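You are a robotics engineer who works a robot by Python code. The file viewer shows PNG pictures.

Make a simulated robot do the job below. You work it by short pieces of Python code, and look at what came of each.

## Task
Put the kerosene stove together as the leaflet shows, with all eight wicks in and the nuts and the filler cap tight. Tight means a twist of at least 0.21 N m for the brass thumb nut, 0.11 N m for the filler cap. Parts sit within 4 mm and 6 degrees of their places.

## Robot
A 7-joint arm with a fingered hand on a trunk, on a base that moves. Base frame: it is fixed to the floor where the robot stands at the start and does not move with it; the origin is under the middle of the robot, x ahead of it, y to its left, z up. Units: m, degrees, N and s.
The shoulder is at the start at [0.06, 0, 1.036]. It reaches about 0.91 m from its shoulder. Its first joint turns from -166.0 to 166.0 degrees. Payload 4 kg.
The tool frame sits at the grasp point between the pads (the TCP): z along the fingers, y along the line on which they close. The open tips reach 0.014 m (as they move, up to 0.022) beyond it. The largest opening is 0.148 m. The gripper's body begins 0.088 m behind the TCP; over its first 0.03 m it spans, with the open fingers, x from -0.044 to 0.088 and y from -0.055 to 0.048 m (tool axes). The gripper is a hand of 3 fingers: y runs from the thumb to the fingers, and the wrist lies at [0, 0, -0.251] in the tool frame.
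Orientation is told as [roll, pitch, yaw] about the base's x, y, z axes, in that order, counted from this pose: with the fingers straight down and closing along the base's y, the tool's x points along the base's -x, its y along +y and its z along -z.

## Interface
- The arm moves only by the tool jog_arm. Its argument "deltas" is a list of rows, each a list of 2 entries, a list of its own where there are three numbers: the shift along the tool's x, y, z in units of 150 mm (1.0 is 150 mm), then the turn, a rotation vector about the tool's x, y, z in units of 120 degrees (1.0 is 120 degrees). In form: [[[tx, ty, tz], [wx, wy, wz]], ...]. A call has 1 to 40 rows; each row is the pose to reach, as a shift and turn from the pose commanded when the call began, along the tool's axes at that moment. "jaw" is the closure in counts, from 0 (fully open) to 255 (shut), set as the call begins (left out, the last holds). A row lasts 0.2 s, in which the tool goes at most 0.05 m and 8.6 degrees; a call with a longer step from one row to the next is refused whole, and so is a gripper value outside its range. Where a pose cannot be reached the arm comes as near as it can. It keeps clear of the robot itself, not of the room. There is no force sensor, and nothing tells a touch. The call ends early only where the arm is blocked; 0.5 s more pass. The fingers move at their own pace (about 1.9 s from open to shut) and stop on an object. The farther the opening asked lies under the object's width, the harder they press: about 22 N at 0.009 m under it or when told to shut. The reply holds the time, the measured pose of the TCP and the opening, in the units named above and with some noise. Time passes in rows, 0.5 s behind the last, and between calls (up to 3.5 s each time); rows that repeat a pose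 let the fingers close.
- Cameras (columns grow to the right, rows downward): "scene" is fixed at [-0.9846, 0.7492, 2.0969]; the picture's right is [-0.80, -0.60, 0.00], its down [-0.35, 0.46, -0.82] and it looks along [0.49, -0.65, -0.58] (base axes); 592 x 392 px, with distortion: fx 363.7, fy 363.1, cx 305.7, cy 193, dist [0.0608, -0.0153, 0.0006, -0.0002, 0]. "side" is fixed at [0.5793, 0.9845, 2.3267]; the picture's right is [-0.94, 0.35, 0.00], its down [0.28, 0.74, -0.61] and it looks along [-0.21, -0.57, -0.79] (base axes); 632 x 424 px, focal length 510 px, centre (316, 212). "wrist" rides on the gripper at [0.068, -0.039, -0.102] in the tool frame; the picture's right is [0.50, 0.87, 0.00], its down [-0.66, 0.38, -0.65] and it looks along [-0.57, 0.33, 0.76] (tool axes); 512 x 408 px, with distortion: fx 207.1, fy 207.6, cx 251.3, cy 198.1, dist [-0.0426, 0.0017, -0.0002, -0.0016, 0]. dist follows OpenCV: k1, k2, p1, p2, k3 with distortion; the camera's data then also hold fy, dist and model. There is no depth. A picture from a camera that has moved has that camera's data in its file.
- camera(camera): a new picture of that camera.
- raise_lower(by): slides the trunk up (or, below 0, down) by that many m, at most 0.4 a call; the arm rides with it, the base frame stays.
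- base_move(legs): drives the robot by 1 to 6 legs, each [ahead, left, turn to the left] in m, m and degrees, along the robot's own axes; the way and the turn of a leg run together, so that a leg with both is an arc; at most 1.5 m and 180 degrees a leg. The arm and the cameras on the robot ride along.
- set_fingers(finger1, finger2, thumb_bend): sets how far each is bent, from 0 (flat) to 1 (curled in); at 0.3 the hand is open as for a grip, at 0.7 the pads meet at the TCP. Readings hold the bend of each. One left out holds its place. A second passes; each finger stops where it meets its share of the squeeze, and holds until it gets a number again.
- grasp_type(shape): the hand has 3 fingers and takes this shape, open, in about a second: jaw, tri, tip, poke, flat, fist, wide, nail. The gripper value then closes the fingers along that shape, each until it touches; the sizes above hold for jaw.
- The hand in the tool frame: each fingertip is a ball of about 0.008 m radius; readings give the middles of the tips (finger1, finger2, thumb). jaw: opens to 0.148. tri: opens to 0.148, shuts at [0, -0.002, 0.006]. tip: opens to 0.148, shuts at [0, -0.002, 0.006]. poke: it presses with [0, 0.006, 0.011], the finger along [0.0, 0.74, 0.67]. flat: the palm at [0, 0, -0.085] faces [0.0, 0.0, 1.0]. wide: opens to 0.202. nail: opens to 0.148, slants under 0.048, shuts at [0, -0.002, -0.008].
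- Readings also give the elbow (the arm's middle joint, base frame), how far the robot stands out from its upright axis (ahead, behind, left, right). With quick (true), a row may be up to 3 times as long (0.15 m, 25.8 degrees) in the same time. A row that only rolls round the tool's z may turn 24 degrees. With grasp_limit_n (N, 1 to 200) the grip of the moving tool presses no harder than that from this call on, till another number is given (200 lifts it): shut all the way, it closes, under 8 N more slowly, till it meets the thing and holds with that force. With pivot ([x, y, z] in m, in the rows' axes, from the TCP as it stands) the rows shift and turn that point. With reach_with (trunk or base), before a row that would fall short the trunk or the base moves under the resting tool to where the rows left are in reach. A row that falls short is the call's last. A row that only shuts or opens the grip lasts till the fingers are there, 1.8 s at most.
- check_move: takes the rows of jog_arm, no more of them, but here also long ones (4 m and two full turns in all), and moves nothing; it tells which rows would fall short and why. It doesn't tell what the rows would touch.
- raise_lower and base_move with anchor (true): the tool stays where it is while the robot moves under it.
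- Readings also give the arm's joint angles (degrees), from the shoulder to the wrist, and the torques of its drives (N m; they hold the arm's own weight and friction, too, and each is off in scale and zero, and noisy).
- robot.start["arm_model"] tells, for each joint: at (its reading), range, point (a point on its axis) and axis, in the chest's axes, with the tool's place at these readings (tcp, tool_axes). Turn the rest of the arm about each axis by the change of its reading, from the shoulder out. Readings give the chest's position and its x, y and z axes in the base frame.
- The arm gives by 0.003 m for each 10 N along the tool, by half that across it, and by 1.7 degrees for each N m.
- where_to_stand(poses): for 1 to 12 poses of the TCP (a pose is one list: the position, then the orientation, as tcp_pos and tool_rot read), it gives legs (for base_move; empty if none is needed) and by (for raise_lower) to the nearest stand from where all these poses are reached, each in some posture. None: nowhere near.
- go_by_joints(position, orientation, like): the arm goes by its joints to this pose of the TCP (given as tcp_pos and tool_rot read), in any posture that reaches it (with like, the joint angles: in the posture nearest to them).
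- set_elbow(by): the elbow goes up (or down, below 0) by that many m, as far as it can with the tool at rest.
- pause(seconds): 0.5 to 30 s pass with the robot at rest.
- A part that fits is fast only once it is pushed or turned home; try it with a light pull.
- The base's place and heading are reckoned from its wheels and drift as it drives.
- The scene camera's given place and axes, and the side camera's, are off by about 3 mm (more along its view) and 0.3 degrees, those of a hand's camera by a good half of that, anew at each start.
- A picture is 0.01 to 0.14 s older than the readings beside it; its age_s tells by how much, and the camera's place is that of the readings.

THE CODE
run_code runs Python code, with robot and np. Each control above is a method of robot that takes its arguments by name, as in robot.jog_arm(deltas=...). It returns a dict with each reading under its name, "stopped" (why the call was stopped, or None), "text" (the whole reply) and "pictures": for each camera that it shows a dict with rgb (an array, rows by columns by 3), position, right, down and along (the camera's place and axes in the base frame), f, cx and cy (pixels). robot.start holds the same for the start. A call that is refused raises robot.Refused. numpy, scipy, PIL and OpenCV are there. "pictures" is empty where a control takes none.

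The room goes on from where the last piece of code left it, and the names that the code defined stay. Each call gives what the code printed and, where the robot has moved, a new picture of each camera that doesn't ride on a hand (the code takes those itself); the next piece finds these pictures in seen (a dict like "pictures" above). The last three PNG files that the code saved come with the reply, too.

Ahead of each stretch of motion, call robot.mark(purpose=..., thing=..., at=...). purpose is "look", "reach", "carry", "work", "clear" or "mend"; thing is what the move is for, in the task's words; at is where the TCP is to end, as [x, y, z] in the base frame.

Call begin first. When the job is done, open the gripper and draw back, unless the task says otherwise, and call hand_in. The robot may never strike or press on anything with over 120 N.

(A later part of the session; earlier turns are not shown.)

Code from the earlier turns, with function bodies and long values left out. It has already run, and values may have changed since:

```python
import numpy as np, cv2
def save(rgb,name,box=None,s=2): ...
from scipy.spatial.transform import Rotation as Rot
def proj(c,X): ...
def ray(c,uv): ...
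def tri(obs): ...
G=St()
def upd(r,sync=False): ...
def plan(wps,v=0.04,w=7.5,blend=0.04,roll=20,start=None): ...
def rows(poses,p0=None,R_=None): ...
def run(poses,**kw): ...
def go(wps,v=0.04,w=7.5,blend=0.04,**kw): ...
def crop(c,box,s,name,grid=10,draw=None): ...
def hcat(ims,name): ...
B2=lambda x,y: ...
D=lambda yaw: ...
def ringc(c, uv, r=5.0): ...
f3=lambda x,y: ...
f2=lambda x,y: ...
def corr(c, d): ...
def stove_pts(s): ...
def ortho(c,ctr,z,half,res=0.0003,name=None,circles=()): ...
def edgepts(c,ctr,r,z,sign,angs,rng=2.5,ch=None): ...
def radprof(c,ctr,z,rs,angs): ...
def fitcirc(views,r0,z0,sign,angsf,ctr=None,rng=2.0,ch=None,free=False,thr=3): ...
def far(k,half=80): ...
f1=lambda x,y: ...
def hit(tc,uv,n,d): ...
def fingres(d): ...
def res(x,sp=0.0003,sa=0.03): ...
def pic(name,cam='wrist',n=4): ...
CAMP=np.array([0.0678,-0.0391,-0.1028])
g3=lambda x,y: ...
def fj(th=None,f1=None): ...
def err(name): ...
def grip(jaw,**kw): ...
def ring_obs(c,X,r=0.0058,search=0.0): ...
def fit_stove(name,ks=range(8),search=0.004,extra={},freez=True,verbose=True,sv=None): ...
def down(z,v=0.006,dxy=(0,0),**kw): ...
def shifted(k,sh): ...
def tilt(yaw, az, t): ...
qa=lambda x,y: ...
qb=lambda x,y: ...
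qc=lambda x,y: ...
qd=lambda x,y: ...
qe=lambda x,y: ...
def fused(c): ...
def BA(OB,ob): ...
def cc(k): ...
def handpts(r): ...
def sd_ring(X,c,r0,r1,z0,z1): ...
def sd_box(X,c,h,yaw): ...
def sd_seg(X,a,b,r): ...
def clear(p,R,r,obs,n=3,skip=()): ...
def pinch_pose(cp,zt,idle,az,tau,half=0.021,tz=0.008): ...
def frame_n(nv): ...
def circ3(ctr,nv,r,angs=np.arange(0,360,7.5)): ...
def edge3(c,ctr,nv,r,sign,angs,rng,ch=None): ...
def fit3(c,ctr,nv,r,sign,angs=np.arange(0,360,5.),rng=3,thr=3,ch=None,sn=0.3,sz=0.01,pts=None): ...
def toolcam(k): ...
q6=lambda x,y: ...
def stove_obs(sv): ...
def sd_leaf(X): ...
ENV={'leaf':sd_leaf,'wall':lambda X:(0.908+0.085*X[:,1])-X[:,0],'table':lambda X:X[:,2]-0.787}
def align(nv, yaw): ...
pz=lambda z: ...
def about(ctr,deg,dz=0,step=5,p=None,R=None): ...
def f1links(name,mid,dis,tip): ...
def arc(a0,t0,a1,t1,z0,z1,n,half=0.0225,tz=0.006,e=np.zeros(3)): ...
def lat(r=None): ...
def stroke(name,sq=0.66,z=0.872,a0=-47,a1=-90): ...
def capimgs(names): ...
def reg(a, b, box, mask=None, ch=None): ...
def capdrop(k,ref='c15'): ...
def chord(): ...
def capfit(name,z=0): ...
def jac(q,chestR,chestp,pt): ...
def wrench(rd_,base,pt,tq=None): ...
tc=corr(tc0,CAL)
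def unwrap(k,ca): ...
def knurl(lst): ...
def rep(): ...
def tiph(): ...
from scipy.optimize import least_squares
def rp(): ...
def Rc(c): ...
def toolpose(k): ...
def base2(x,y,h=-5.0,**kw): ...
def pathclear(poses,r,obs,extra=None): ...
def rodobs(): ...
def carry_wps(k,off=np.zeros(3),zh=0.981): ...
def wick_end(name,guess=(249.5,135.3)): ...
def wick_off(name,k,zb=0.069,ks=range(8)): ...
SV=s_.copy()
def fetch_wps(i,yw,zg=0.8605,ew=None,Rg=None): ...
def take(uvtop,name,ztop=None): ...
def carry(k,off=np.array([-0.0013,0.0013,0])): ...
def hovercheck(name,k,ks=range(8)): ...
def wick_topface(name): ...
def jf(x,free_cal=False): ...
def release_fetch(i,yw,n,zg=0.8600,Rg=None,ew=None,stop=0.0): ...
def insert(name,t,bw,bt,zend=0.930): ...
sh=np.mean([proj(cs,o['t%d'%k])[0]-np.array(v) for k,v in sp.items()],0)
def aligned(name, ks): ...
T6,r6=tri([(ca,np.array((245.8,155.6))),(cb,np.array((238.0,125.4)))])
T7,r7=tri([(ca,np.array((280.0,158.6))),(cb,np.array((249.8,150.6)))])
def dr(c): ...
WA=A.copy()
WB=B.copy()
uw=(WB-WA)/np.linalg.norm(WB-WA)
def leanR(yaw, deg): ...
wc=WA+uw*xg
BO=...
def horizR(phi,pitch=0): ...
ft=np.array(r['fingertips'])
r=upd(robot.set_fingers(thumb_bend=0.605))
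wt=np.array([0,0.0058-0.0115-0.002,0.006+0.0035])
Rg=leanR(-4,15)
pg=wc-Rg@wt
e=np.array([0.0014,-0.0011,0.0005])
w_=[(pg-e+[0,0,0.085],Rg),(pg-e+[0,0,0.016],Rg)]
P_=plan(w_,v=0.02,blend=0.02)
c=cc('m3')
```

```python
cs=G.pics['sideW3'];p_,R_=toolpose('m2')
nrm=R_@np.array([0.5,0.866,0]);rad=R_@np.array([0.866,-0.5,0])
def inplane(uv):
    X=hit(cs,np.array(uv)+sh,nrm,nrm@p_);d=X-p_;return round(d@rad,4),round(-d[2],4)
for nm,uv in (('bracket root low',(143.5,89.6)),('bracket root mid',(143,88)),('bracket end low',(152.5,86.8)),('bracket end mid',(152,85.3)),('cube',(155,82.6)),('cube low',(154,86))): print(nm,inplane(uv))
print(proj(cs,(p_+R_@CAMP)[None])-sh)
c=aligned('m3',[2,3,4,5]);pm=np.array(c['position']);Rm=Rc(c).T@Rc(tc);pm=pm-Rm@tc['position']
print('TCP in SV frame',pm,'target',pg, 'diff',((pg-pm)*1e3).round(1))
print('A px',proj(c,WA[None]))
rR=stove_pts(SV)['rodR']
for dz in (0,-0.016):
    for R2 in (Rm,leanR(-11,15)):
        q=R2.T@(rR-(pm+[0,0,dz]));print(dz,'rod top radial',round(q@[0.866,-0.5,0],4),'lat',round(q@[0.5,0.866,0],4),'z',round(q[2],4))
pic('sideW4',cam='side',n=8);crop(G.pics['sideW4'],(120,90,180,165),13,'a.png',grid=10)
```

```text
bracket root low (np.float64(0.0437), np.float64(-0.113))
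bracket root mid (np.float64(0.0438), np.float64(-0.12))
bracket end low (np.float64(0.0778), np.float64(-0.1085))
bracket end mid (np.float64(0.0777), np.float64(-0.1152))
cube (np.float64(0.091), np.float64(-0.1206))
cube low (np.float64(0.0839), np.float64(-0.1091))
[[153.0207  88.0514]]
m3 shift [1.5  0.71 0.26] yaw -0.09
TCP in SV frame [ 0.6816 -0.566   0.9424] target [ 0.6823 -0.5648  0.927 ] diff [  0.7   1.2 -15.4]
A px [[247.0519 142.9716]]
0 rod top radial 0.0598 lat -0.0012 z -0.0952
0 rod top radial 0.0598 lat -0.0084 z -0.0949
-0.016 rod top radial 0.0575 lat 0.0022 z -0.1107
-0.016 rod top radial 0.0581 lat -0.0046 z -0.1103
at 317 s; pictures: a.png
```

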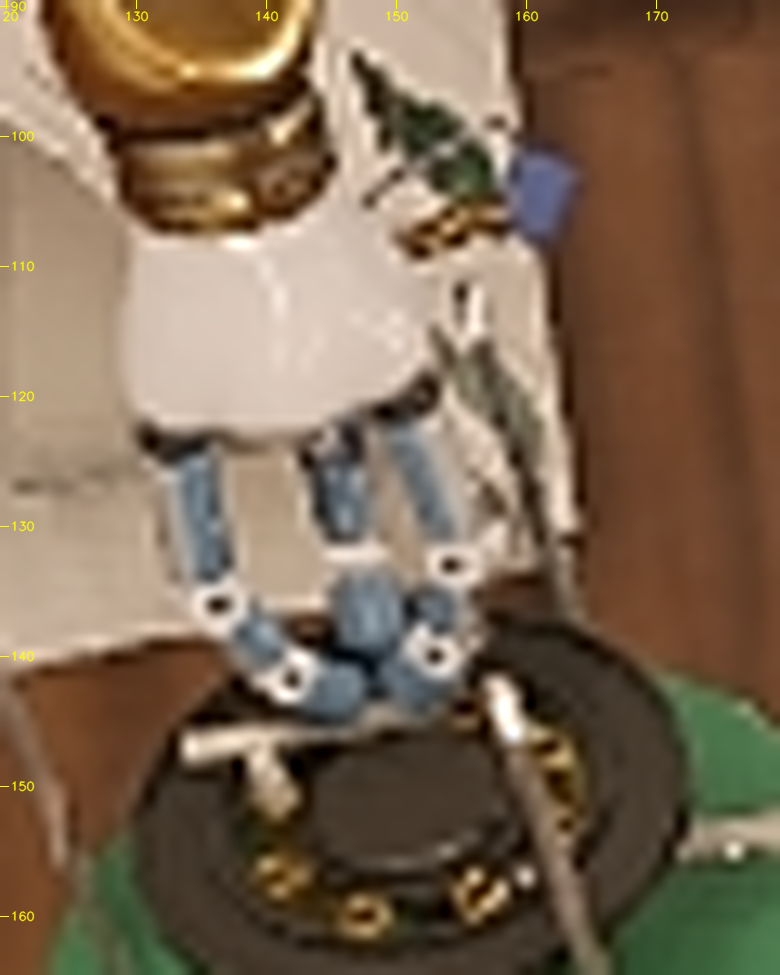

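```python
er=np.array([0.866,-0.5,0]);el=np.array([0.5,0.866,0]);ez=np.array([0,0,1.])
def cam_sd(Xt):
    d1=sd_seg(Xt,er*0.04-ez*0.1205,er*0.078-ez*0.115,0.0065)
    al=np.array(tc['along']);dn=np.array(tc['down']);ctr=tc['position']-al*0.012
    q=np.abs(np.c_[(Xt-ctr)@el,(Xt-ctr)@dn,(Xt-ctr)@al])-[0.010,0.010,0.012]
    d2=np.linalg.norm(np.maximum(q,0),axis=1)+np.minimum(q.max(1),0)
    d3=sd_ring(Xt,[0,0],0,0.048,-0.136,-0.088)
    return d1.min(),d2.min(),d3.min()
rodpts=np.array([[rR[0]+0.003*np.cos(a),rR[1]+0.003*np.sin(a),z] for z in np.arange(0.98,rR[2]+1e-4,0.0009) for a in np.radians(np.arange(0,360,45))])
f1t=np.array([0.0092,0.0058,0.0056]);f2t=np.array([-0.0100,0.0058,0.0056])
def solve(yw,ln,pt_,xg=0.0145,gap=0.0135):
    R_=Rot.from_rotvec(np.array([0.087,0.996,0])*np.radians(pt_)).as_matrix()@leanR(yw,ln)
    n_=np.array([-uw[1],uw[0],0]);n_/=np.linalg.norm(n_)
    q=np.array([R_@f1t,R_@f2t]);p_=np.zeros(3);p_[2]=0.9224-q[:,2].min()
    mid=q.mean(0);al=xg-mid@uw
    # nearest tip at distance gap from the wick axis
    best=None
    for s in np.arange(0,0.02,0.0001):
        pp=WA+uw*al+n_*s;pp[2]=p_[2];d=(pp+q)-WA;dist=np.linalg.norm(d-(d@uw)[:,None]*uw,axis=1)
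        if dist.min()>=gap and ((d@n_)>0).all(): break
    w_t=R_.T@(WA+uw*xg-pp)
    return pp,R_,dist,w_t
for yw,ln,pt_ in ((-4,15,0),(-12,12,0),(-12,10,0),(-14,12,0),(-12,12,2),(-12,15,3),(-15,13,0),(-10,8,0),(2,18,0),(0,20,0),(-8,15,4)):
    pp,R_,dist,w_t=solve(yw,ln,pt_)
    cl=np.array(cam_sd((rodpts-pp)@R_))*1e3
    print(yw,ln,pt_,'cam',cl.round(1),'pair',(dist*1e3).round(1),'wick in tool',(w_t*1e3).round(1),[x for x in clear(pp,R_,[0.011,0.011,0.0258],{k:v for k,v in BO.items() if k in('lip','w6','floor')})])
```

```text
-4 15 0 cam [0.  7.6 9.3] pair [13.6 14.1] wick in tool [-0.2 -7.7  8.9] [(-2.9, 'lip', 'th-d'), (0.7, 'floor', 'th-d'), (4.1, 'w6', 'th-d')]
-12 12 0 cam [ 7.6  6.8 12.2] pair [15.6 13.5] wick in tool [-2.1 -8.1  9.6] [(-1.3, 'lip', 'th-d'), (2.6, 'floor', 'th-d'), (7.6, 'w6', 'th-d')]
-12 10 0 cam [11.1  8.  14.5] pair [15.6 13.6] wick in tool [-2.1 -8.  10. ] [(-0.7, 'lip', 'th-d'), (3.6, 'floor', 'th-d'), (7.7, 'w6', 'th-d')]
-14 12 0 cam [ 9.7  8.6 12.3] pair [16.2 13.6] wick in tool [-2.7 -8.4  9.6] [(-0.8, 'lip', 'th-d'), (2.8, 'floor', 'th-d'), (8.4, 'w6', 'th-d')]
-12 12 2 cam [ 8.2  4.4 15.4] pair [15.9 13.5] wick in tool [-2.4 -8.1  9.9] [(-1.0, 'lip', 'th-d'), (3.1, 'floor', 'th-d'), (7.8, 'w6', 'th-d')]
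-12 15 3 cam [ 4.7  3.9 14.1] pair [16.1 13.5] wick in tool [-2.5 -8.4  9.4] [(-1.5, 'lip', 'th-d'), (1.9, 'floor', 'th-d'), (7.9, 'w6', 'th-d')]
-15 13 0 cam [ 8.9  9.1 11.2] pair [16.6 13.5] wick in tool [-2.9 -8.6  9.3] [(-0.8, 'lip', 'th-d'), (2.4, 'floor', 'th-d'), (8.8, 'w6', 'th-d')]
-10 8 0 cam [12.5  7.8 16.9] pair [14.9 13.6] wick in tool [-1.6 -7.5 10.5] [(-0.4, 'lip', 'th-d'), (4.6, 'floor', 'th-d'), (7.0, 'w6', 'th-d')]
2 18 0 cam [ 4.8 10.2  7.4] pair [13.5 16. ] wick in tool [ 1.4 -8.7  8.2] [(-3.3, 'lip', 'th-d'), (-0.2, 'floor', 'th-d'), (0.5, 'w6', 'th-d')]
0 20 0 cam [ 5.9 12.2  5.4] pair [13.5 15.3] wick in tool [ 0.8 -8.4  7.7] [(-4.2, 'lip', 'th-d'), (-1.3, 'floor', 'th-d'), (1.5, 'w6', 'th-d')]
-8 15 4 cam [ 3.8  3.  15.7] pair [15.  13.5] wick in tool [-1.6 -7.9  9.5] [(-2.1, 'lip', 'th-d'), (1.7, 'floor', 'th-d'), (6.4, 'w6', 'th-d')]
at 317 s; pictures: none, as the robot has not moved
```

```python
r=upd(robot.set_fingers(thumb_bend=0.623));print(r['fingertips'])
pg,Rg,dist,w_t=solve(-11,13,0);print(pg,dist,w_t,np.array(cam_sd((rodpts-pg)@Rg))*1e3)
e=pm-G.p;print(e)
go([(pg-e+[0,0,0.014],Rg),(pg-e+[0,0,0.007],Rg)],v=0.005,w=4,blend=0.002)
pic('m4');c=aligned('m4',[2,3,4,5]);Rm=Rc(c).T@Rc(tc);pm=np.array(c['position'])-Rm@tc['position']
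print('TCP in SV frame',pm,'diff',((pg-pm)*1e3).round(1),G.last['fingertips'],G.last['joint torques'])
crop(c,(180,110,320,230),8,'a.png',draw=[(WA[None],(255,0,0)),(WB[None],(255,0,0)),(T6[None],(0,255,0)),(T7[None],(0,255,0))])
save(c['rgb'],'b.png',s=2)
```

```text
[[0.0092, 0.0063, 0.0055], [-0.01, 0.0055, 0.0057], [-0.0003, -0.0226, 0.0057]]
[ 0.6823 -0.5639  0.9268] [0.0153 0.0136] [-0.0019 -0.0081  0.0093] [ 5.0467  6.8254 11.1192]
[ 0.0007 -0.0023 -0.0001]
m4 cam-tcp [ 0.683  -0.5626  0.9341] [ 12.8    1.2  -11.04] minus cmd mm [ 1.4 -1.1  0.3] read-cmd [ 0.4 -0.5 -2. ]
m4 shift [ 0.35  1.45 -0.95] yaw 0.01
TCP in SV frame [ 0.6822 -0.5638  0.934 ] diff [ 0.1 -0.1 -7.2] [[0.0092, 0.0063, 0.0055], [-0.01, 0.0055, 0.0057], [-0.0003, -0.0226, 0.0057]] [-0.72, -11.97, -2.4, -3.73, 0.2, 0.1, -0.1]
at 319 s; pictures: scene, side, a.png, b.png
```

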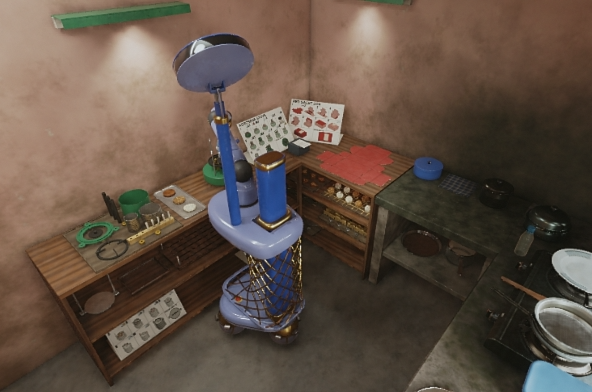

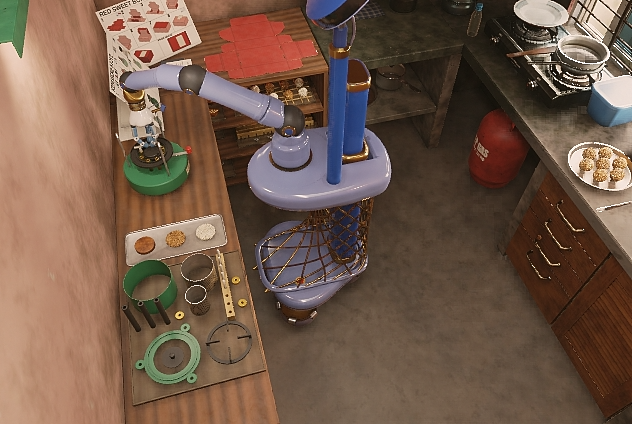

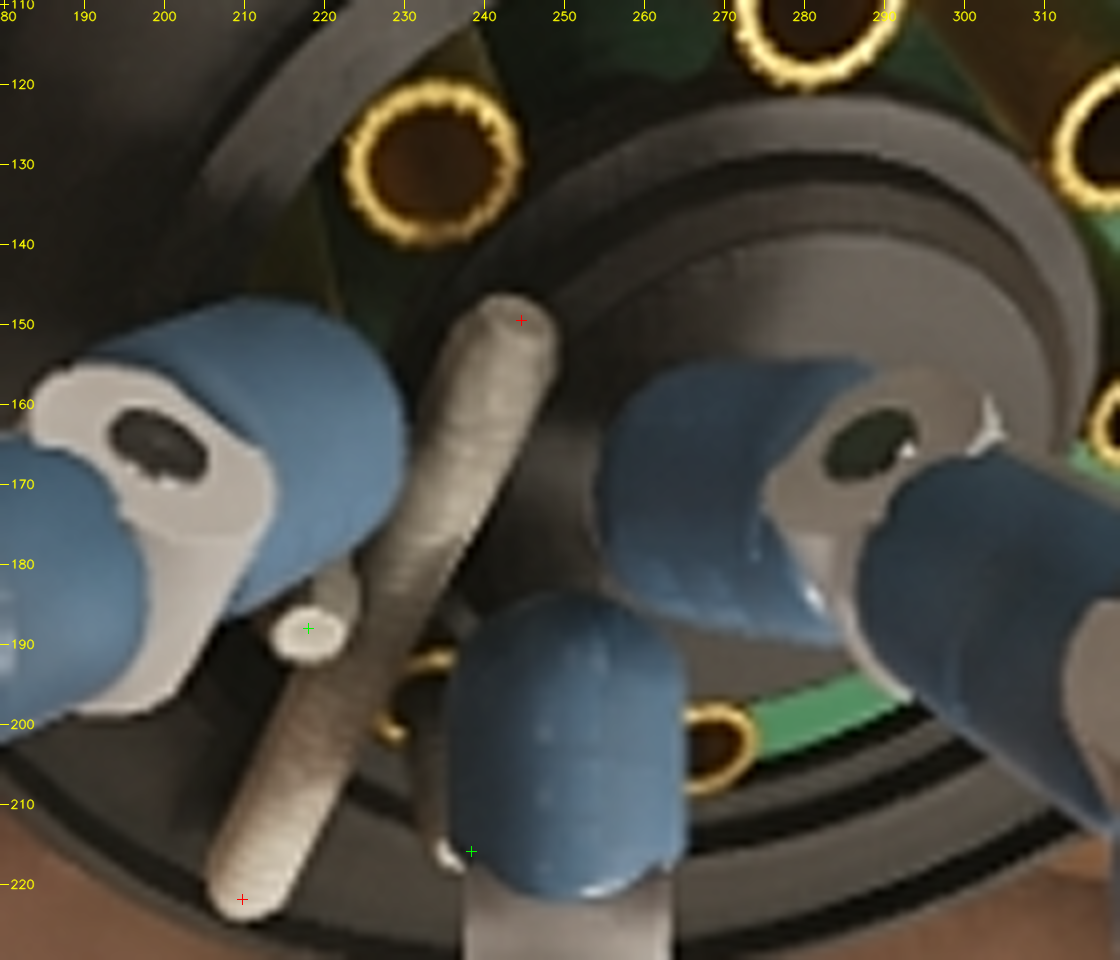

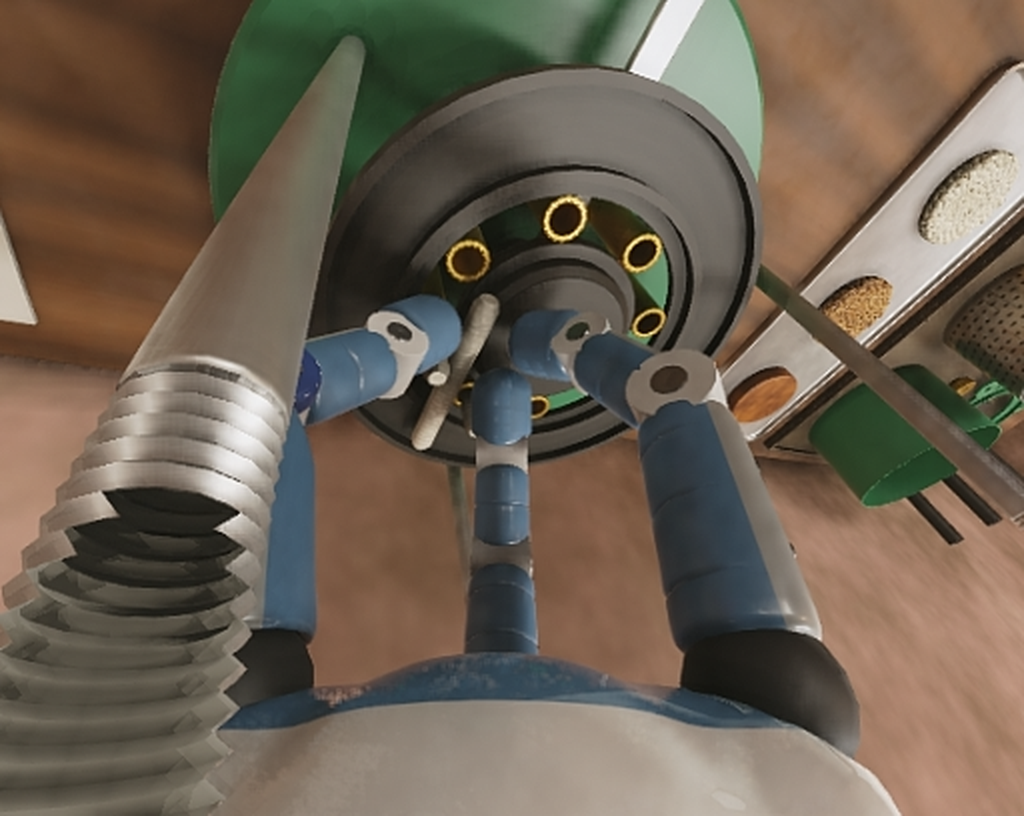

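```python
tq0=np.array(G.last['joint torques'])
q=G.p+uw*0.002*[1,1,0]
go([(q+[0,0,-0.002],G.R),(q+[0,0,-0.0085],G.R)],v=0.002,blend=0.001)
pic('m5');c=aligned('m5',[2,3,4,5]);Rm=Rc(c).T@Rc(tc);pm=np.array(c['position'])-Rm@tc['position']
print('TCP in SV frame',pm,'diff',((pg-pm)*1e3).round(1),G.last['fingertips'],wrench(G.last,tq0,G.p).round(1))
crop(c,(180,120,320,240),8,'a.png',draw=[(WA[None],(255,0,0)),(WB[None],(255,0,0)),(T6[None],(0,255,0)),(T7[None],(0,255,0))])
```

```text
m5 cam-tcp [ 0.6859 -0.5632  0.9262] [ 12.86   1.12 -10.99] minus cmd mm [ 2.3 -1.5  0.8] read-cmd [2.5 0.  1.4]
m5 shift [ 1.23  1.57 -0.49] yaw -0.01
TCP in SV frame [ 0.6848 -0.564   0.927 ] diff [-2.5  0.2 -0.2] [[0.0102, 0.0057, 0.005], [-0.0096, 0.006, 0.0053], [-0.0003, -0.0226, 0.0057]] [-0.3 -0.7 -2.   0.   0.  -0. ]
at 320 s; pictures: scene, side, a.png
```

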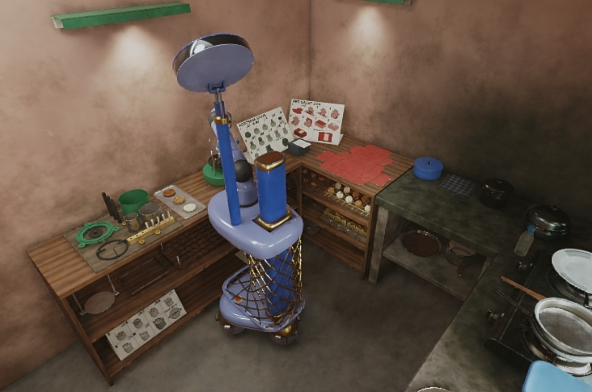

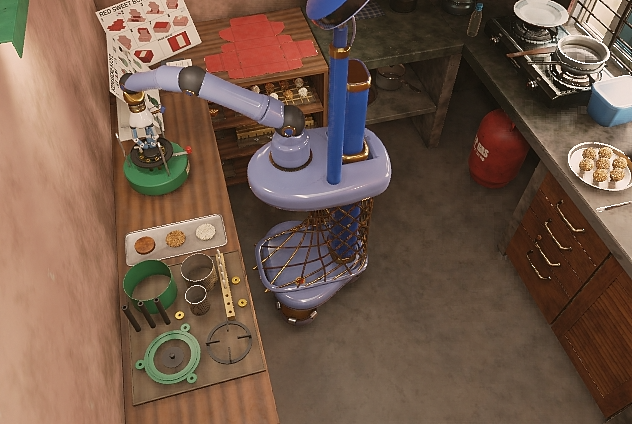

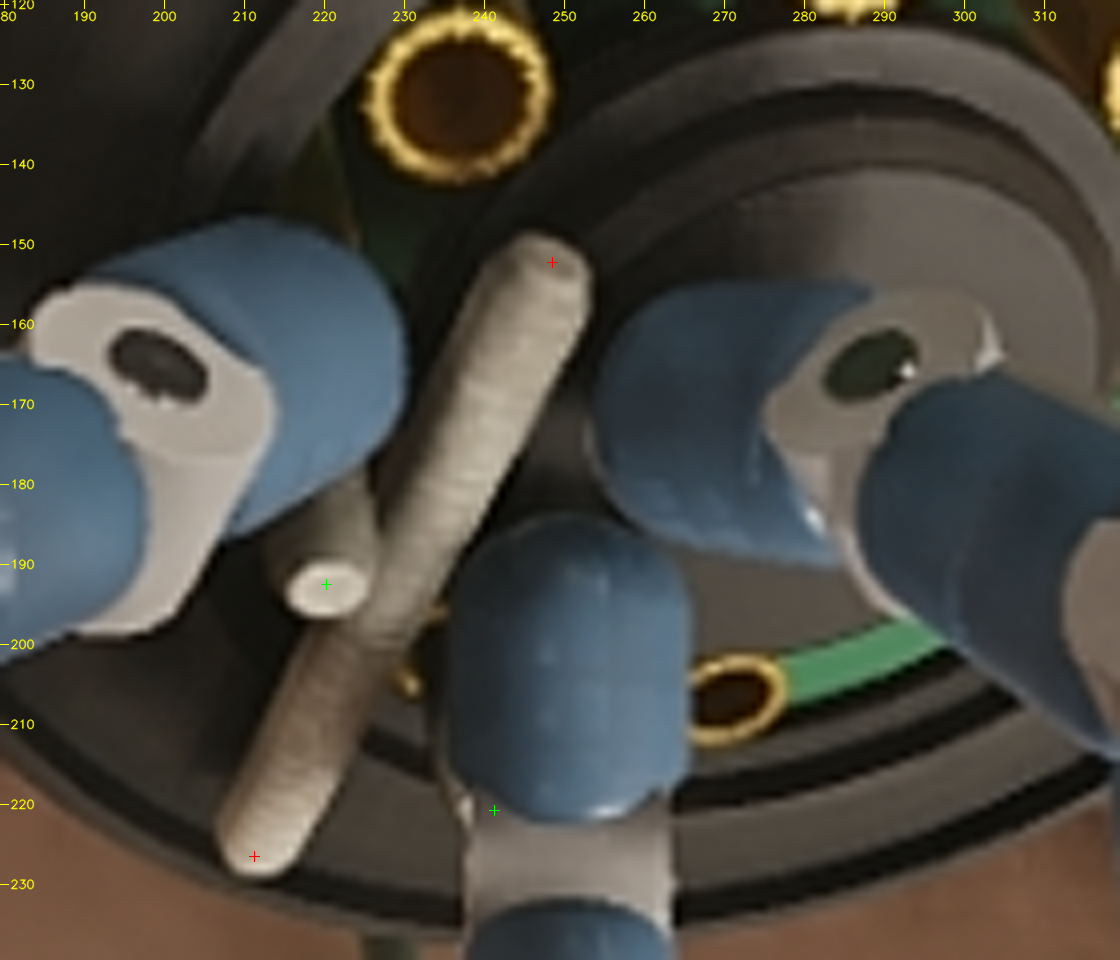

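```python
r=upd(robot.set_fingers(finger1=0.70,finger2=0.70,thumb_bend=0.675));print(r['bend'],r['fingertips'],r['width'])
pic('m6');c=aligned('m6',[2,3,4,5])
crop(c,(180,120,320,240),8,'a.png',draw=[(WA[None],(255,0,0)),(WB[None],(255,0,0)),(T6[None],(0,255,0)),(T7[None],(0,255,0))])
```

```text
[0.69, 0.69, 0.67] [[0.007, 0.006, 0.0058], [-0.0077, 0.0056, 0.0075], [0.0003, -0.013, 0.0066]] 0.005
m6 cam-tcp [ 0.6851 -0.5656  0.9288] [ 12.79   0.86 -10.96] minus cmd mm [ 1.5 -3.8  3.4] read-cmd [ 1.9 -3.4  4.2]
m6 shift [ 0.3  -0.14  0.64] yaw -0.01
at 322 s; pictures: scene, side, a.png
```

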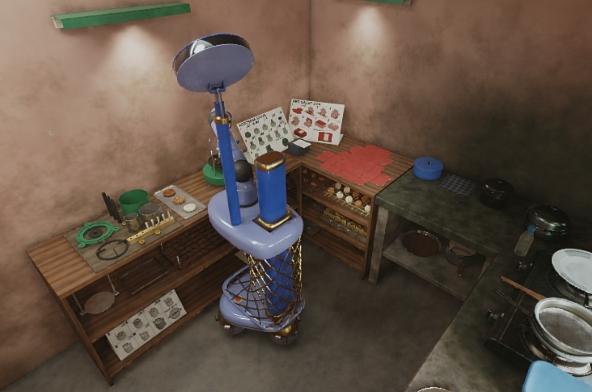

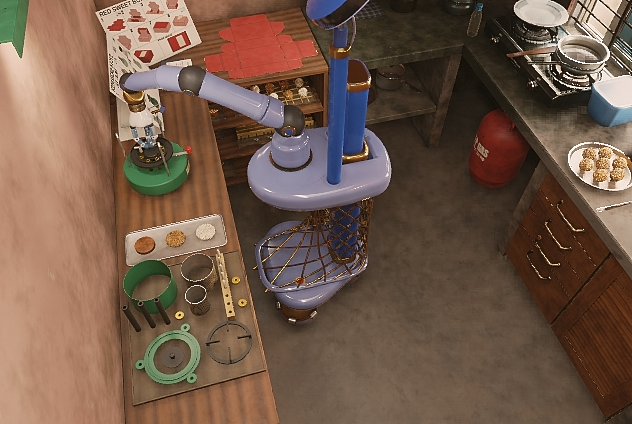

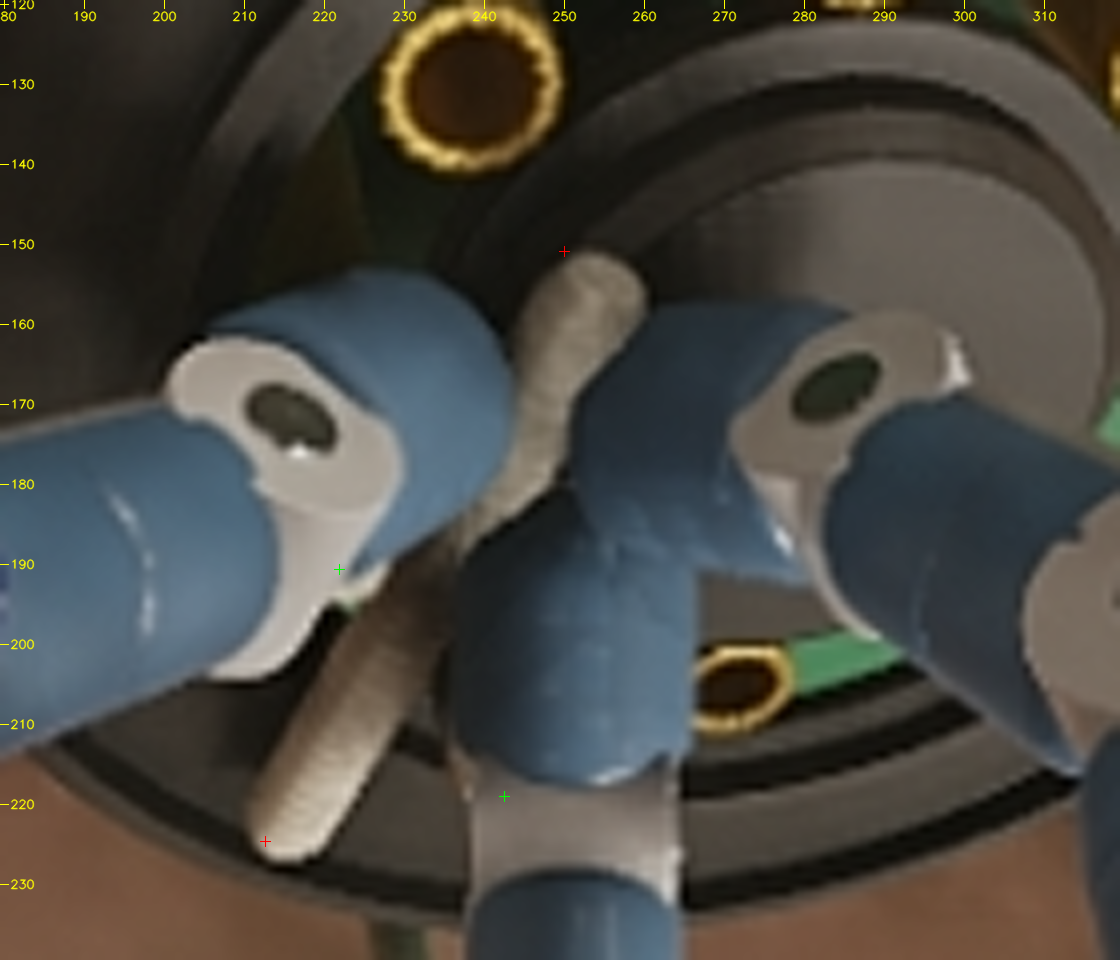

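```python
r=upd(robot.set_fingers(thumb_bend=0.692));print(r['bend'],r['fingertips'],r['width'])
pic('m7')
go([(G.p+[0,0,0.014],G.R)],v=0.004);print(G.last['fingertips'])
pic('m8')
hcat([crop(toolcam(k),(190,130,300,240),8,None) for k in ('m7','m8')],'a.png')
```

```text
[0.7, 0.69, 0.69] [[0.0072, 0.003, 0.005], [-0.0078, 0.0048, 0.0072], [0.0003, -0.0152, 0.0095]] 0.0048
m7 cam-tcp [ 0.685  -0.5626  0.9281] [ 12.65   1.15 -10.98] minus cmd mm [ 1.4 -0.9  2.8] read-cmd [ 1.7 -3.7  4.1]
[[0.007, 0.0079, 0.0067], [-0.0087, 0.0081, 0.0081], [0.0, -0.0089, 0.0052]]
m8 cam-tcp [ 0.6849 -0.5645  0.9395] [ 12.78   1.22 -11.  ] minus cmd mm [ 1.3 -2.8  0.1] read-cmd [ 2.8 -3.4 -0.4]
at 324 s; pictures: scene, side, a.png
```

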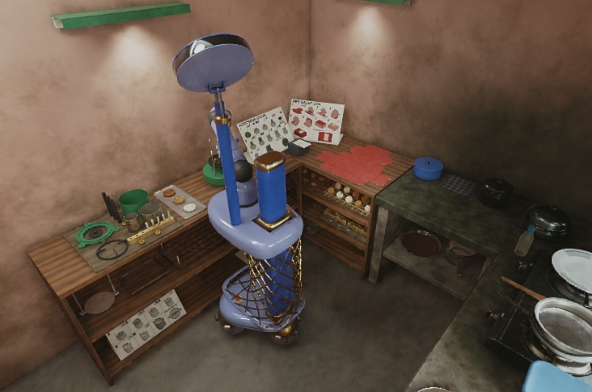

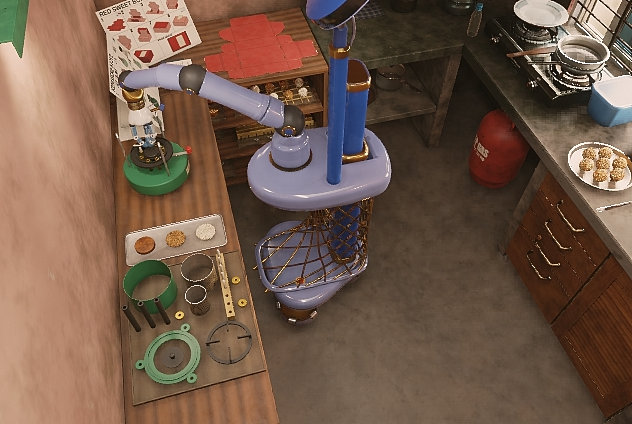

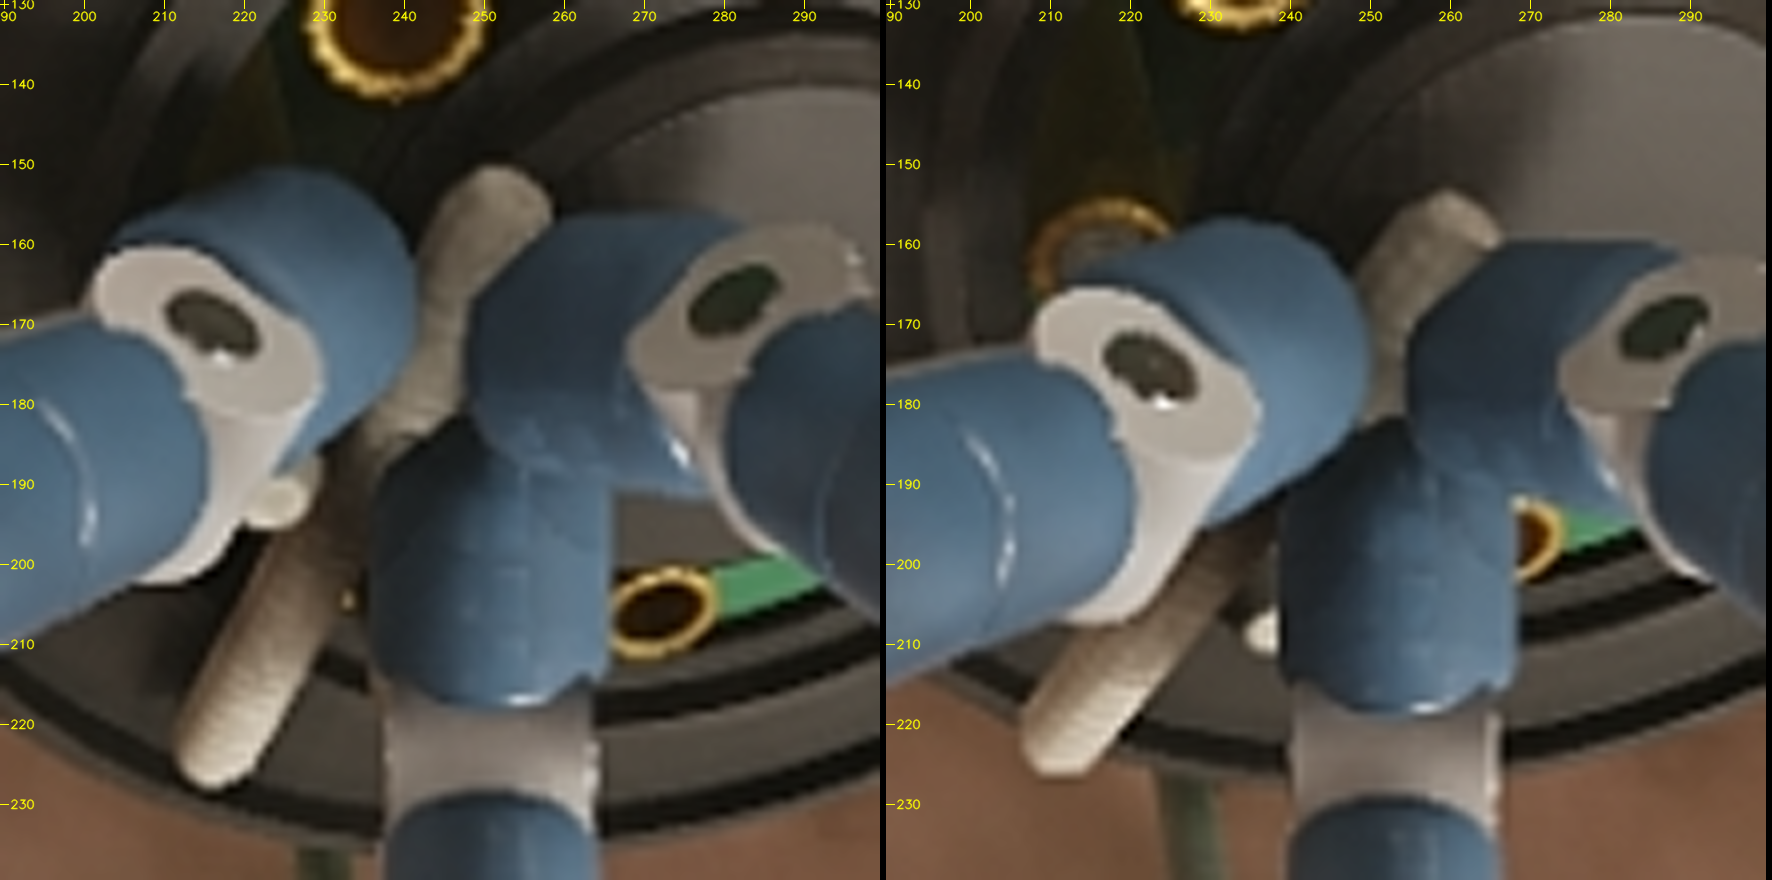

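```python
def wick_in_hand(uvA,uvB,y0,L=0.0748):
    # ends on their rays, length L, axis passing y=y0 at x=0
    ra_,rb_=ray(tc,uvA)[0],ray(tc,uvB)[0];C=tc['position']
    def f_(x):
        a_,b_=C+ra_*x[0],C+rb_*x[1];t=a_[0]/(a_[0]-b_[0]);m=a_+(b_-a_)*t
        return [np.linalg.norm(a_-b_)-L,m[1]-y0]
    s=least_squares(f_,[0.125,0.17]);a_,b_=C+ra_*s.x[0],C+rb_*s.x[1];t=a_[0]/(a_[0]-b_[0])
    return a_,b_,a_+(b_-a_)*t
for nm,ua,ub,y0 in (('m7',(252.5,154.8),(216,225.3),-0.0055),('m8',(262.5,157),(210.7,224),-0.0005)):
    for dy in(-0.001,0,0.001): print(nm,[(v*1e3).round(1) for v in wick_in_hand(ua,ub,y0+dy)])
pic('sideW5',cam='side',n=8)
hcat([crop(G.pics[k],(122,125,172,165),16,None,grid=5) for k in ('sideW2','sideW5')],'a.png')
pic('m8b');print(G.last['fingertips'])
crop(toolcam('m8b'),(195,140,285,235),11,'b.png',grid=5,draw=[(np.array(f_)[None],(255,0,0)) for f_ in G.last['fingertips']])
```

```text
m7 [array([17.6, -8.6,  3.5]), array([-56.3,   0.1,  10.9]), array([ 0. , -6.5,  5.3])]
m7 [array([15.2, -7.2,  8.4]), array([-59. ,   0.9,  13.3]), array([ 0. , -5.5,  9.4])]
m7 [array([13. , -5.8, 13.2]), array([-61.4,   1.7,  15.5]), array([ 0. , -4.5, 13.6])]
m8 [array([16.5, -0.8,  9.5]), array([-58.2,  -3.9,  11.9]), array([ 0. , -1.5, 10.1])]
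m8 [array([15. ,  0.3, 12.7]), array([-59.7,  -3.5,  13.3]), array([ 0. , -0.5, 12.8])]
m8 [array([13.6,  1.3, 15.8]), array([-61.1,  -3.1,  14.5]), array([ 0. ,  0.5, 15.5])]
m8b cam-tcp [ 0.6849 -0.5645  0.9395] [ 12.78   1.22 -11.  ] minus cmd mm [ 1.3 -2.8  0.1] read-cmd [ 2.8 -3.4 -0.4]
[[0.007, 0.0079, 0.0067], [-0.0087, 0.0081, 0.0081], [0.0, -0.0089, 0.0052]]
at 324 s; pictures: a.png, b.png
```

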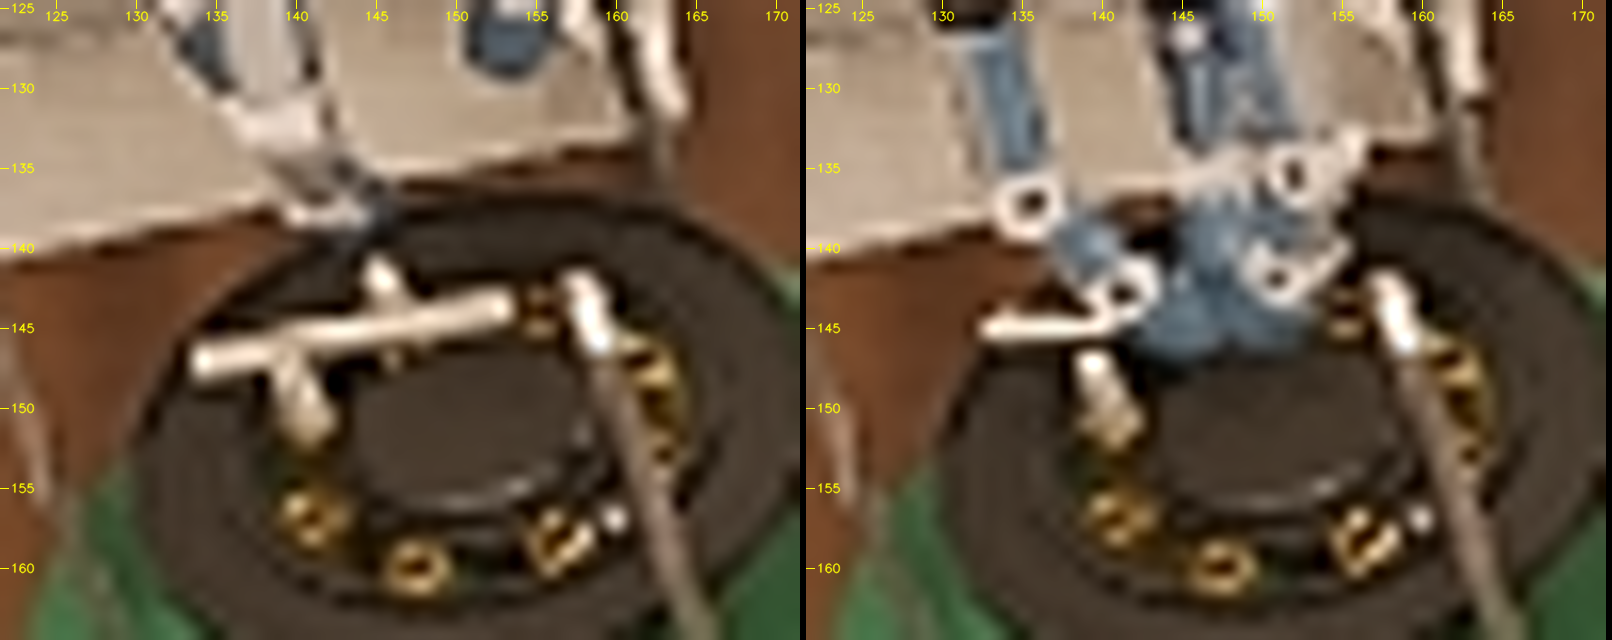

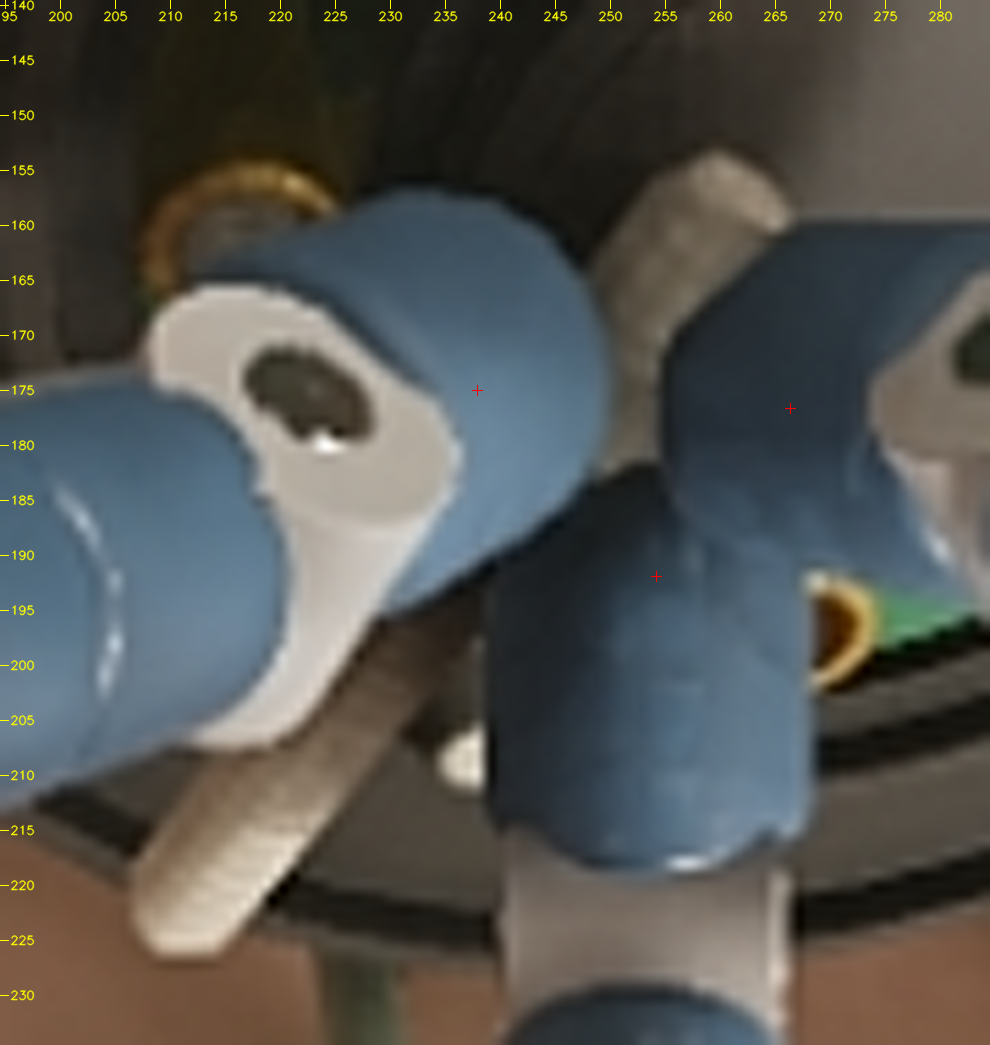

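```python
def side_bar(name,cols,rowg,xend):
    im=G.pics[name]['rgb'].astype(float)[...,2]
    im=(im/255)**2.2
    out=[]
    for x in cols:
        r0=int(round(rowg(x)));rs=np.arange(r0-2,r0+3);v=np.clip(im[rs,x]-0.03,0,None);out.append((x,(v*rs).sum()/v.sum(),v.sum()))
    out=np.array(out);k=np.polyfit(out[:,0],out[:,1],1);m=out[:,2].mean()
    tot=0
    for x in range(xend-2,cols[0]):
        r0=int(round(rowg(x)));tot+=np.clip(im[r0-1:r0+2,x]-0.06,0,None).sum()/m
    xe=cols[0]-0.5-tot
    return np.array([xe,np.polyval(k,xe)]),k
e0,k0=side_bar('sideW2',[135,136,137],lambda x:147.2-0.18*(x-133.5),133);e1,k1=side_bar('sideW5',[134,135,136,137,138],lambda x:145.0,132)
print(e0,e1,k0,k1)
cs=G.pics['sideW5'];uvs=proj(cs,WB[None])[0]+(e1-e0)
c=aligned('m8b',[2,3,4,5]);Rm=Rc(c).T@Rc(tc);pm=np.array(c['position'])-Rm@tc['position']
Bw,rr=tri([(c,np.array((210.8,223.9))),(cs,uvs)]);print(Bw,rr,'tool',(Rm.T@(Bw-pm)*1e3).round(1))
Aw_t,Bw_t,_=wick_in_hand((262.5,157),(210.8,223.9),-0.0005)
def wickR(phi,a_t,b_t,pitch=0):
    # tool orientation that makes the wick (a->b) point down, tool z towards azimuth phi; pitch>0 tips the fingers down
    d=(b_t-a_t)/np.linalg.norm(b_t-a_t);z=np.array([0,0,1.])-d*d[2];z/=np.linalg.norm(z);Mt=np.c_[d,z,np.cross(d,z)]
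    h=np.array([np.cos(np.radians(phi)),np.sin(np.radians(phi)),0]);dn=np.array([0,0,-1.]);Mw=np.c_[dn,h,np.cross(dn,h)]
    return Rot.from_rotvec(np.cross(h,dn)*np.radians(pitch)).as_matrix()@Mw@Mt.T
t1=stove_pts(SV)['t1']
for pit in (0,3,6):
  for phi in (-100,-110,-119):
    R_=wickR(phi,Aw_t,Bw_t,pit);p_=t1-[0,0,0.010]-R_@Bw_t
    print(pit,phi,p_.round(4),R_[:,2].round(2),clear(p_,R_,[0.0105,0.0105,0.011],BO,n=2))
R1_=wickR(-110,Aw_t,Bw_t,3);p1_=t1+[0,0,0.012]-R1_@Bw_t
Rmid=Rot.from_matrix([G.R,R1_]).mean().as_matrix()
w_=[(np.r_[G.p[:2],1.06],G.R),(np.array([0.695,-0.50,1.10]),Rmid),(p1_+[0.004,0.01,0.10],R1_),(p1_,R1_)]
P_=plan(w_,v=[0.02,0.03,0.03,0.02],w=7,blend=0.03)
WH2=(np.array([Aw_t+(Bw_t-Aw_t)*t for t in np.linspace(0,1,10)]),0.004)
print(len(P_),pathclear(P_[3:],[0.0105,0.0105,0.011],{**rodobs(),**ENV},WH2))
print(robot.check_move(deltas=rows(P_))['text'])
```

```text
[133.4258 147.2552] [132.7638 144.8482] [ -0.1818 171.5098] [  0.0338 140.3639]
m8b shift [ 0.88 -0.67  0.06] yaw 0.06
[ 0.7415 -0.5766  0.9261] [array([-0.5,  0.7]), array([0.1, 0.1])] tool [-58.3  -4.1  11.3]
0 -100 [ 0.7058 -0.4876  0.9547] [-0.17 -0.98 -0.01] [(1.1, 'olip', 'f2-m'), (8.0, 'floor', 'f2-m')]
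0 -110 [ 0.7079 -0.4881  0.9547] [-0.34 -0.94 -0.01] [(2.3, 'olip', 'f2-m'), (9.0, 'floor', 'f2-m')]
0 -119 [ 0.7098 -0.4888  0.9547] [-0.48 -0.87 -0.01] [(2.9, 'olip', 'f2-m'), (9.8, 'floor', 'f2-m')]
3 -100 [ 0.7052 -0.4907  0.9553] [-0.17 -0.98 -0.06] [(2.9, 'olip', 'f2-m'), (9.7, 'floor', 'f2-m')]
3 -110 [ 0.7069 -0.491   0.9553] [-0.34 -0.94 -0.06] [(3.7, 'olip', 'f2-m'), (10.8, 'floor', 'f2-m')]
3 -119 [ 0.7083 -0.4916  0.9553] [-0.48 -0.87 -0.06] [(4.5, 'olip', 'f2-m'), (11.3, 'floor', 'f2-m')]
6 -100 [ 0.7047 -0.4938  0.9557] [-0.17 -0.98 -0.11] [(4.4, 'olip', 'f2-m'), (11.6, 'floor', 'f2-m')]
6 -110 [ 0.7058 -0.494   0.9557] [-0.34 -0.93 -0.11] [(5.3, 'olip', 'f2-m'), (12.4, 'floor', 'f2-m')]
6 -119 [ 0.7067 -0.4944  0.9557] [-0.48 -0.87 -0.11] [(5.9, 'olip', 'f2-m'), (13.0, 'floor', 'f2-m')]
29 (-15.9, 'wall', 'wrist', array([ 0.699, -0.497,  1.093]))
every row is in reach
fingertips at the last pose, as now bent (base frame): [[0.699, -0.497, 0.985], [0.698, -0.496, 0.97], [0.715, -0.5, 0.977]]
at 324 s; pictures: scene, side
```

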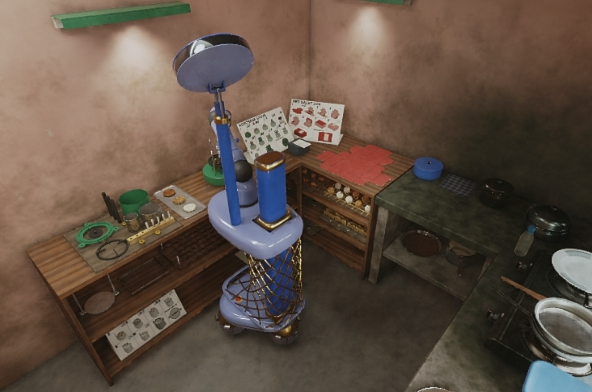

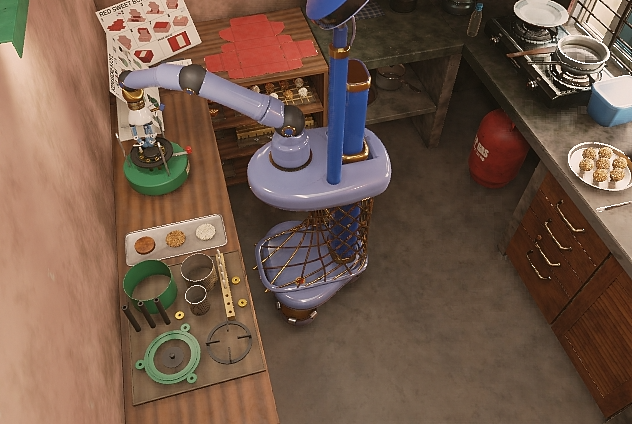

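```python
Bw_t=np.array([-0.059,-0.0038,0.0123]);Aw_t=np.array([0.0157,-0.0002,0.0112])
R1_=wickR(-103,Aw_t,Bw_t,3);p1_=t1+[0,0,0.012]-R1_@Bw_t-np.array([0.0015,-0.002,0])
w_=[(np.r_[G.p[:2],1.06],G.R),(np.array([0.680,-0.525,1.085]),wickR(-130,Aw_t,Bw_t,62)),(np.array([0.698,-0.485,1.08]),wickR(-105,Aw_t,Bw_t,25)),(p1_+[0.002,0.006,0.05],R1_),(p1_,R1_)]
P_=plan(w_,v=[0.02,0.03,0.03,0.025,0.015],w=7,blend=0.03)
print(len(P_),pathclear(P_[3:],[0.0105,0.0105,0.011],rodobs(),WH2),pathclear(P_,[0.0105,0.0105,0.011],ENV,WH2))
print(robot.check_move(deltas=rows(P_))['text'])
for p_,R_ in P_[:9]: print(np.round(np.array(cam_sd((rodpts-p_)@R_))*1e3,1),end=' ')
```

```text
31 (32.6, 'rodL', 'f2-m', array([ 0.703, -0.49 ,  0.977])) (64.3, 'wall', 'wrist', array([ 0.686, -0.514,  1.083]))
every row is in reach
fingertips at the last pose, as now bent (base frame): [[0.696, -0.497, 0.984], [0.695, -0.496, 0.969], [0.713, -0.498, 0.976]]
[26.3 19.  16.3] [44.7 33.1 27.8] [63.4 50.1 44.8] [82.3 68.4 63. ] [101.3  87.1  81.6] [120.3 105.7 100.2] [133.6 118.8 113.9] [141.  126.4 122.3] [148.4 134.1 130.5]
at 324 s; pictures: scene, side
```

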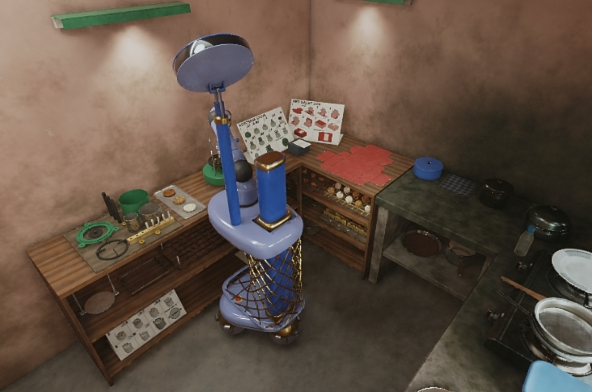

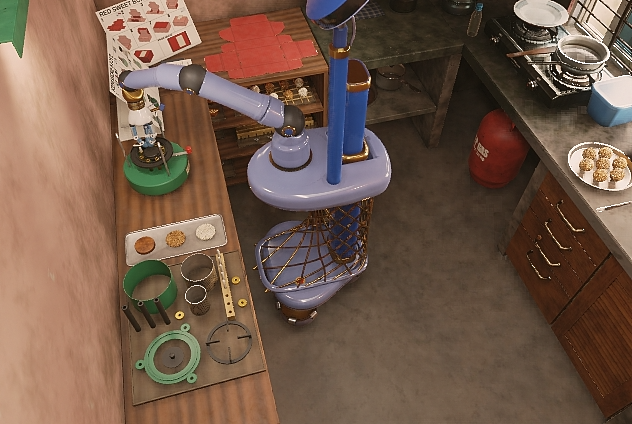

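```python
robot.mark(purpose='mend',thing='wick 3',at=list(p1_))
run(P_[:2]);pic('m9');print(G.last['fingertips'])
a=G.pics['m8b']['rgb'][150:230,200:270].astype(float);b=G.pics['m9']['rgb'][150:230,200:270].astype(float)
sep=np.mean([G.last['fingertips'][0][1],G.last['fingertips'][1][1]])-G.last['fingertips'][2][1];print('sep',sep)
hcat([crop(toolcam(k),(195,140,285,235),9,None,grid=5) for k in ('m8b','m9')],'a.png')
```

```text
m9 cam-tcp [ 0.6849 -0.5644  0.9689] [ 12.78   1.14 -11.  ] minus cmd mm [ 1.3 -2.7 -0. ] read-cmd [ 1.9 -3.1 -1.3]
[[0.007, 0.0079, 0.0067], [-0.0087, 0.0081, 0.0081], [0.0002, -0.0076, 0.0049]]
sep 0.0156
at 325 s; pictures: scene, side, a.png
```

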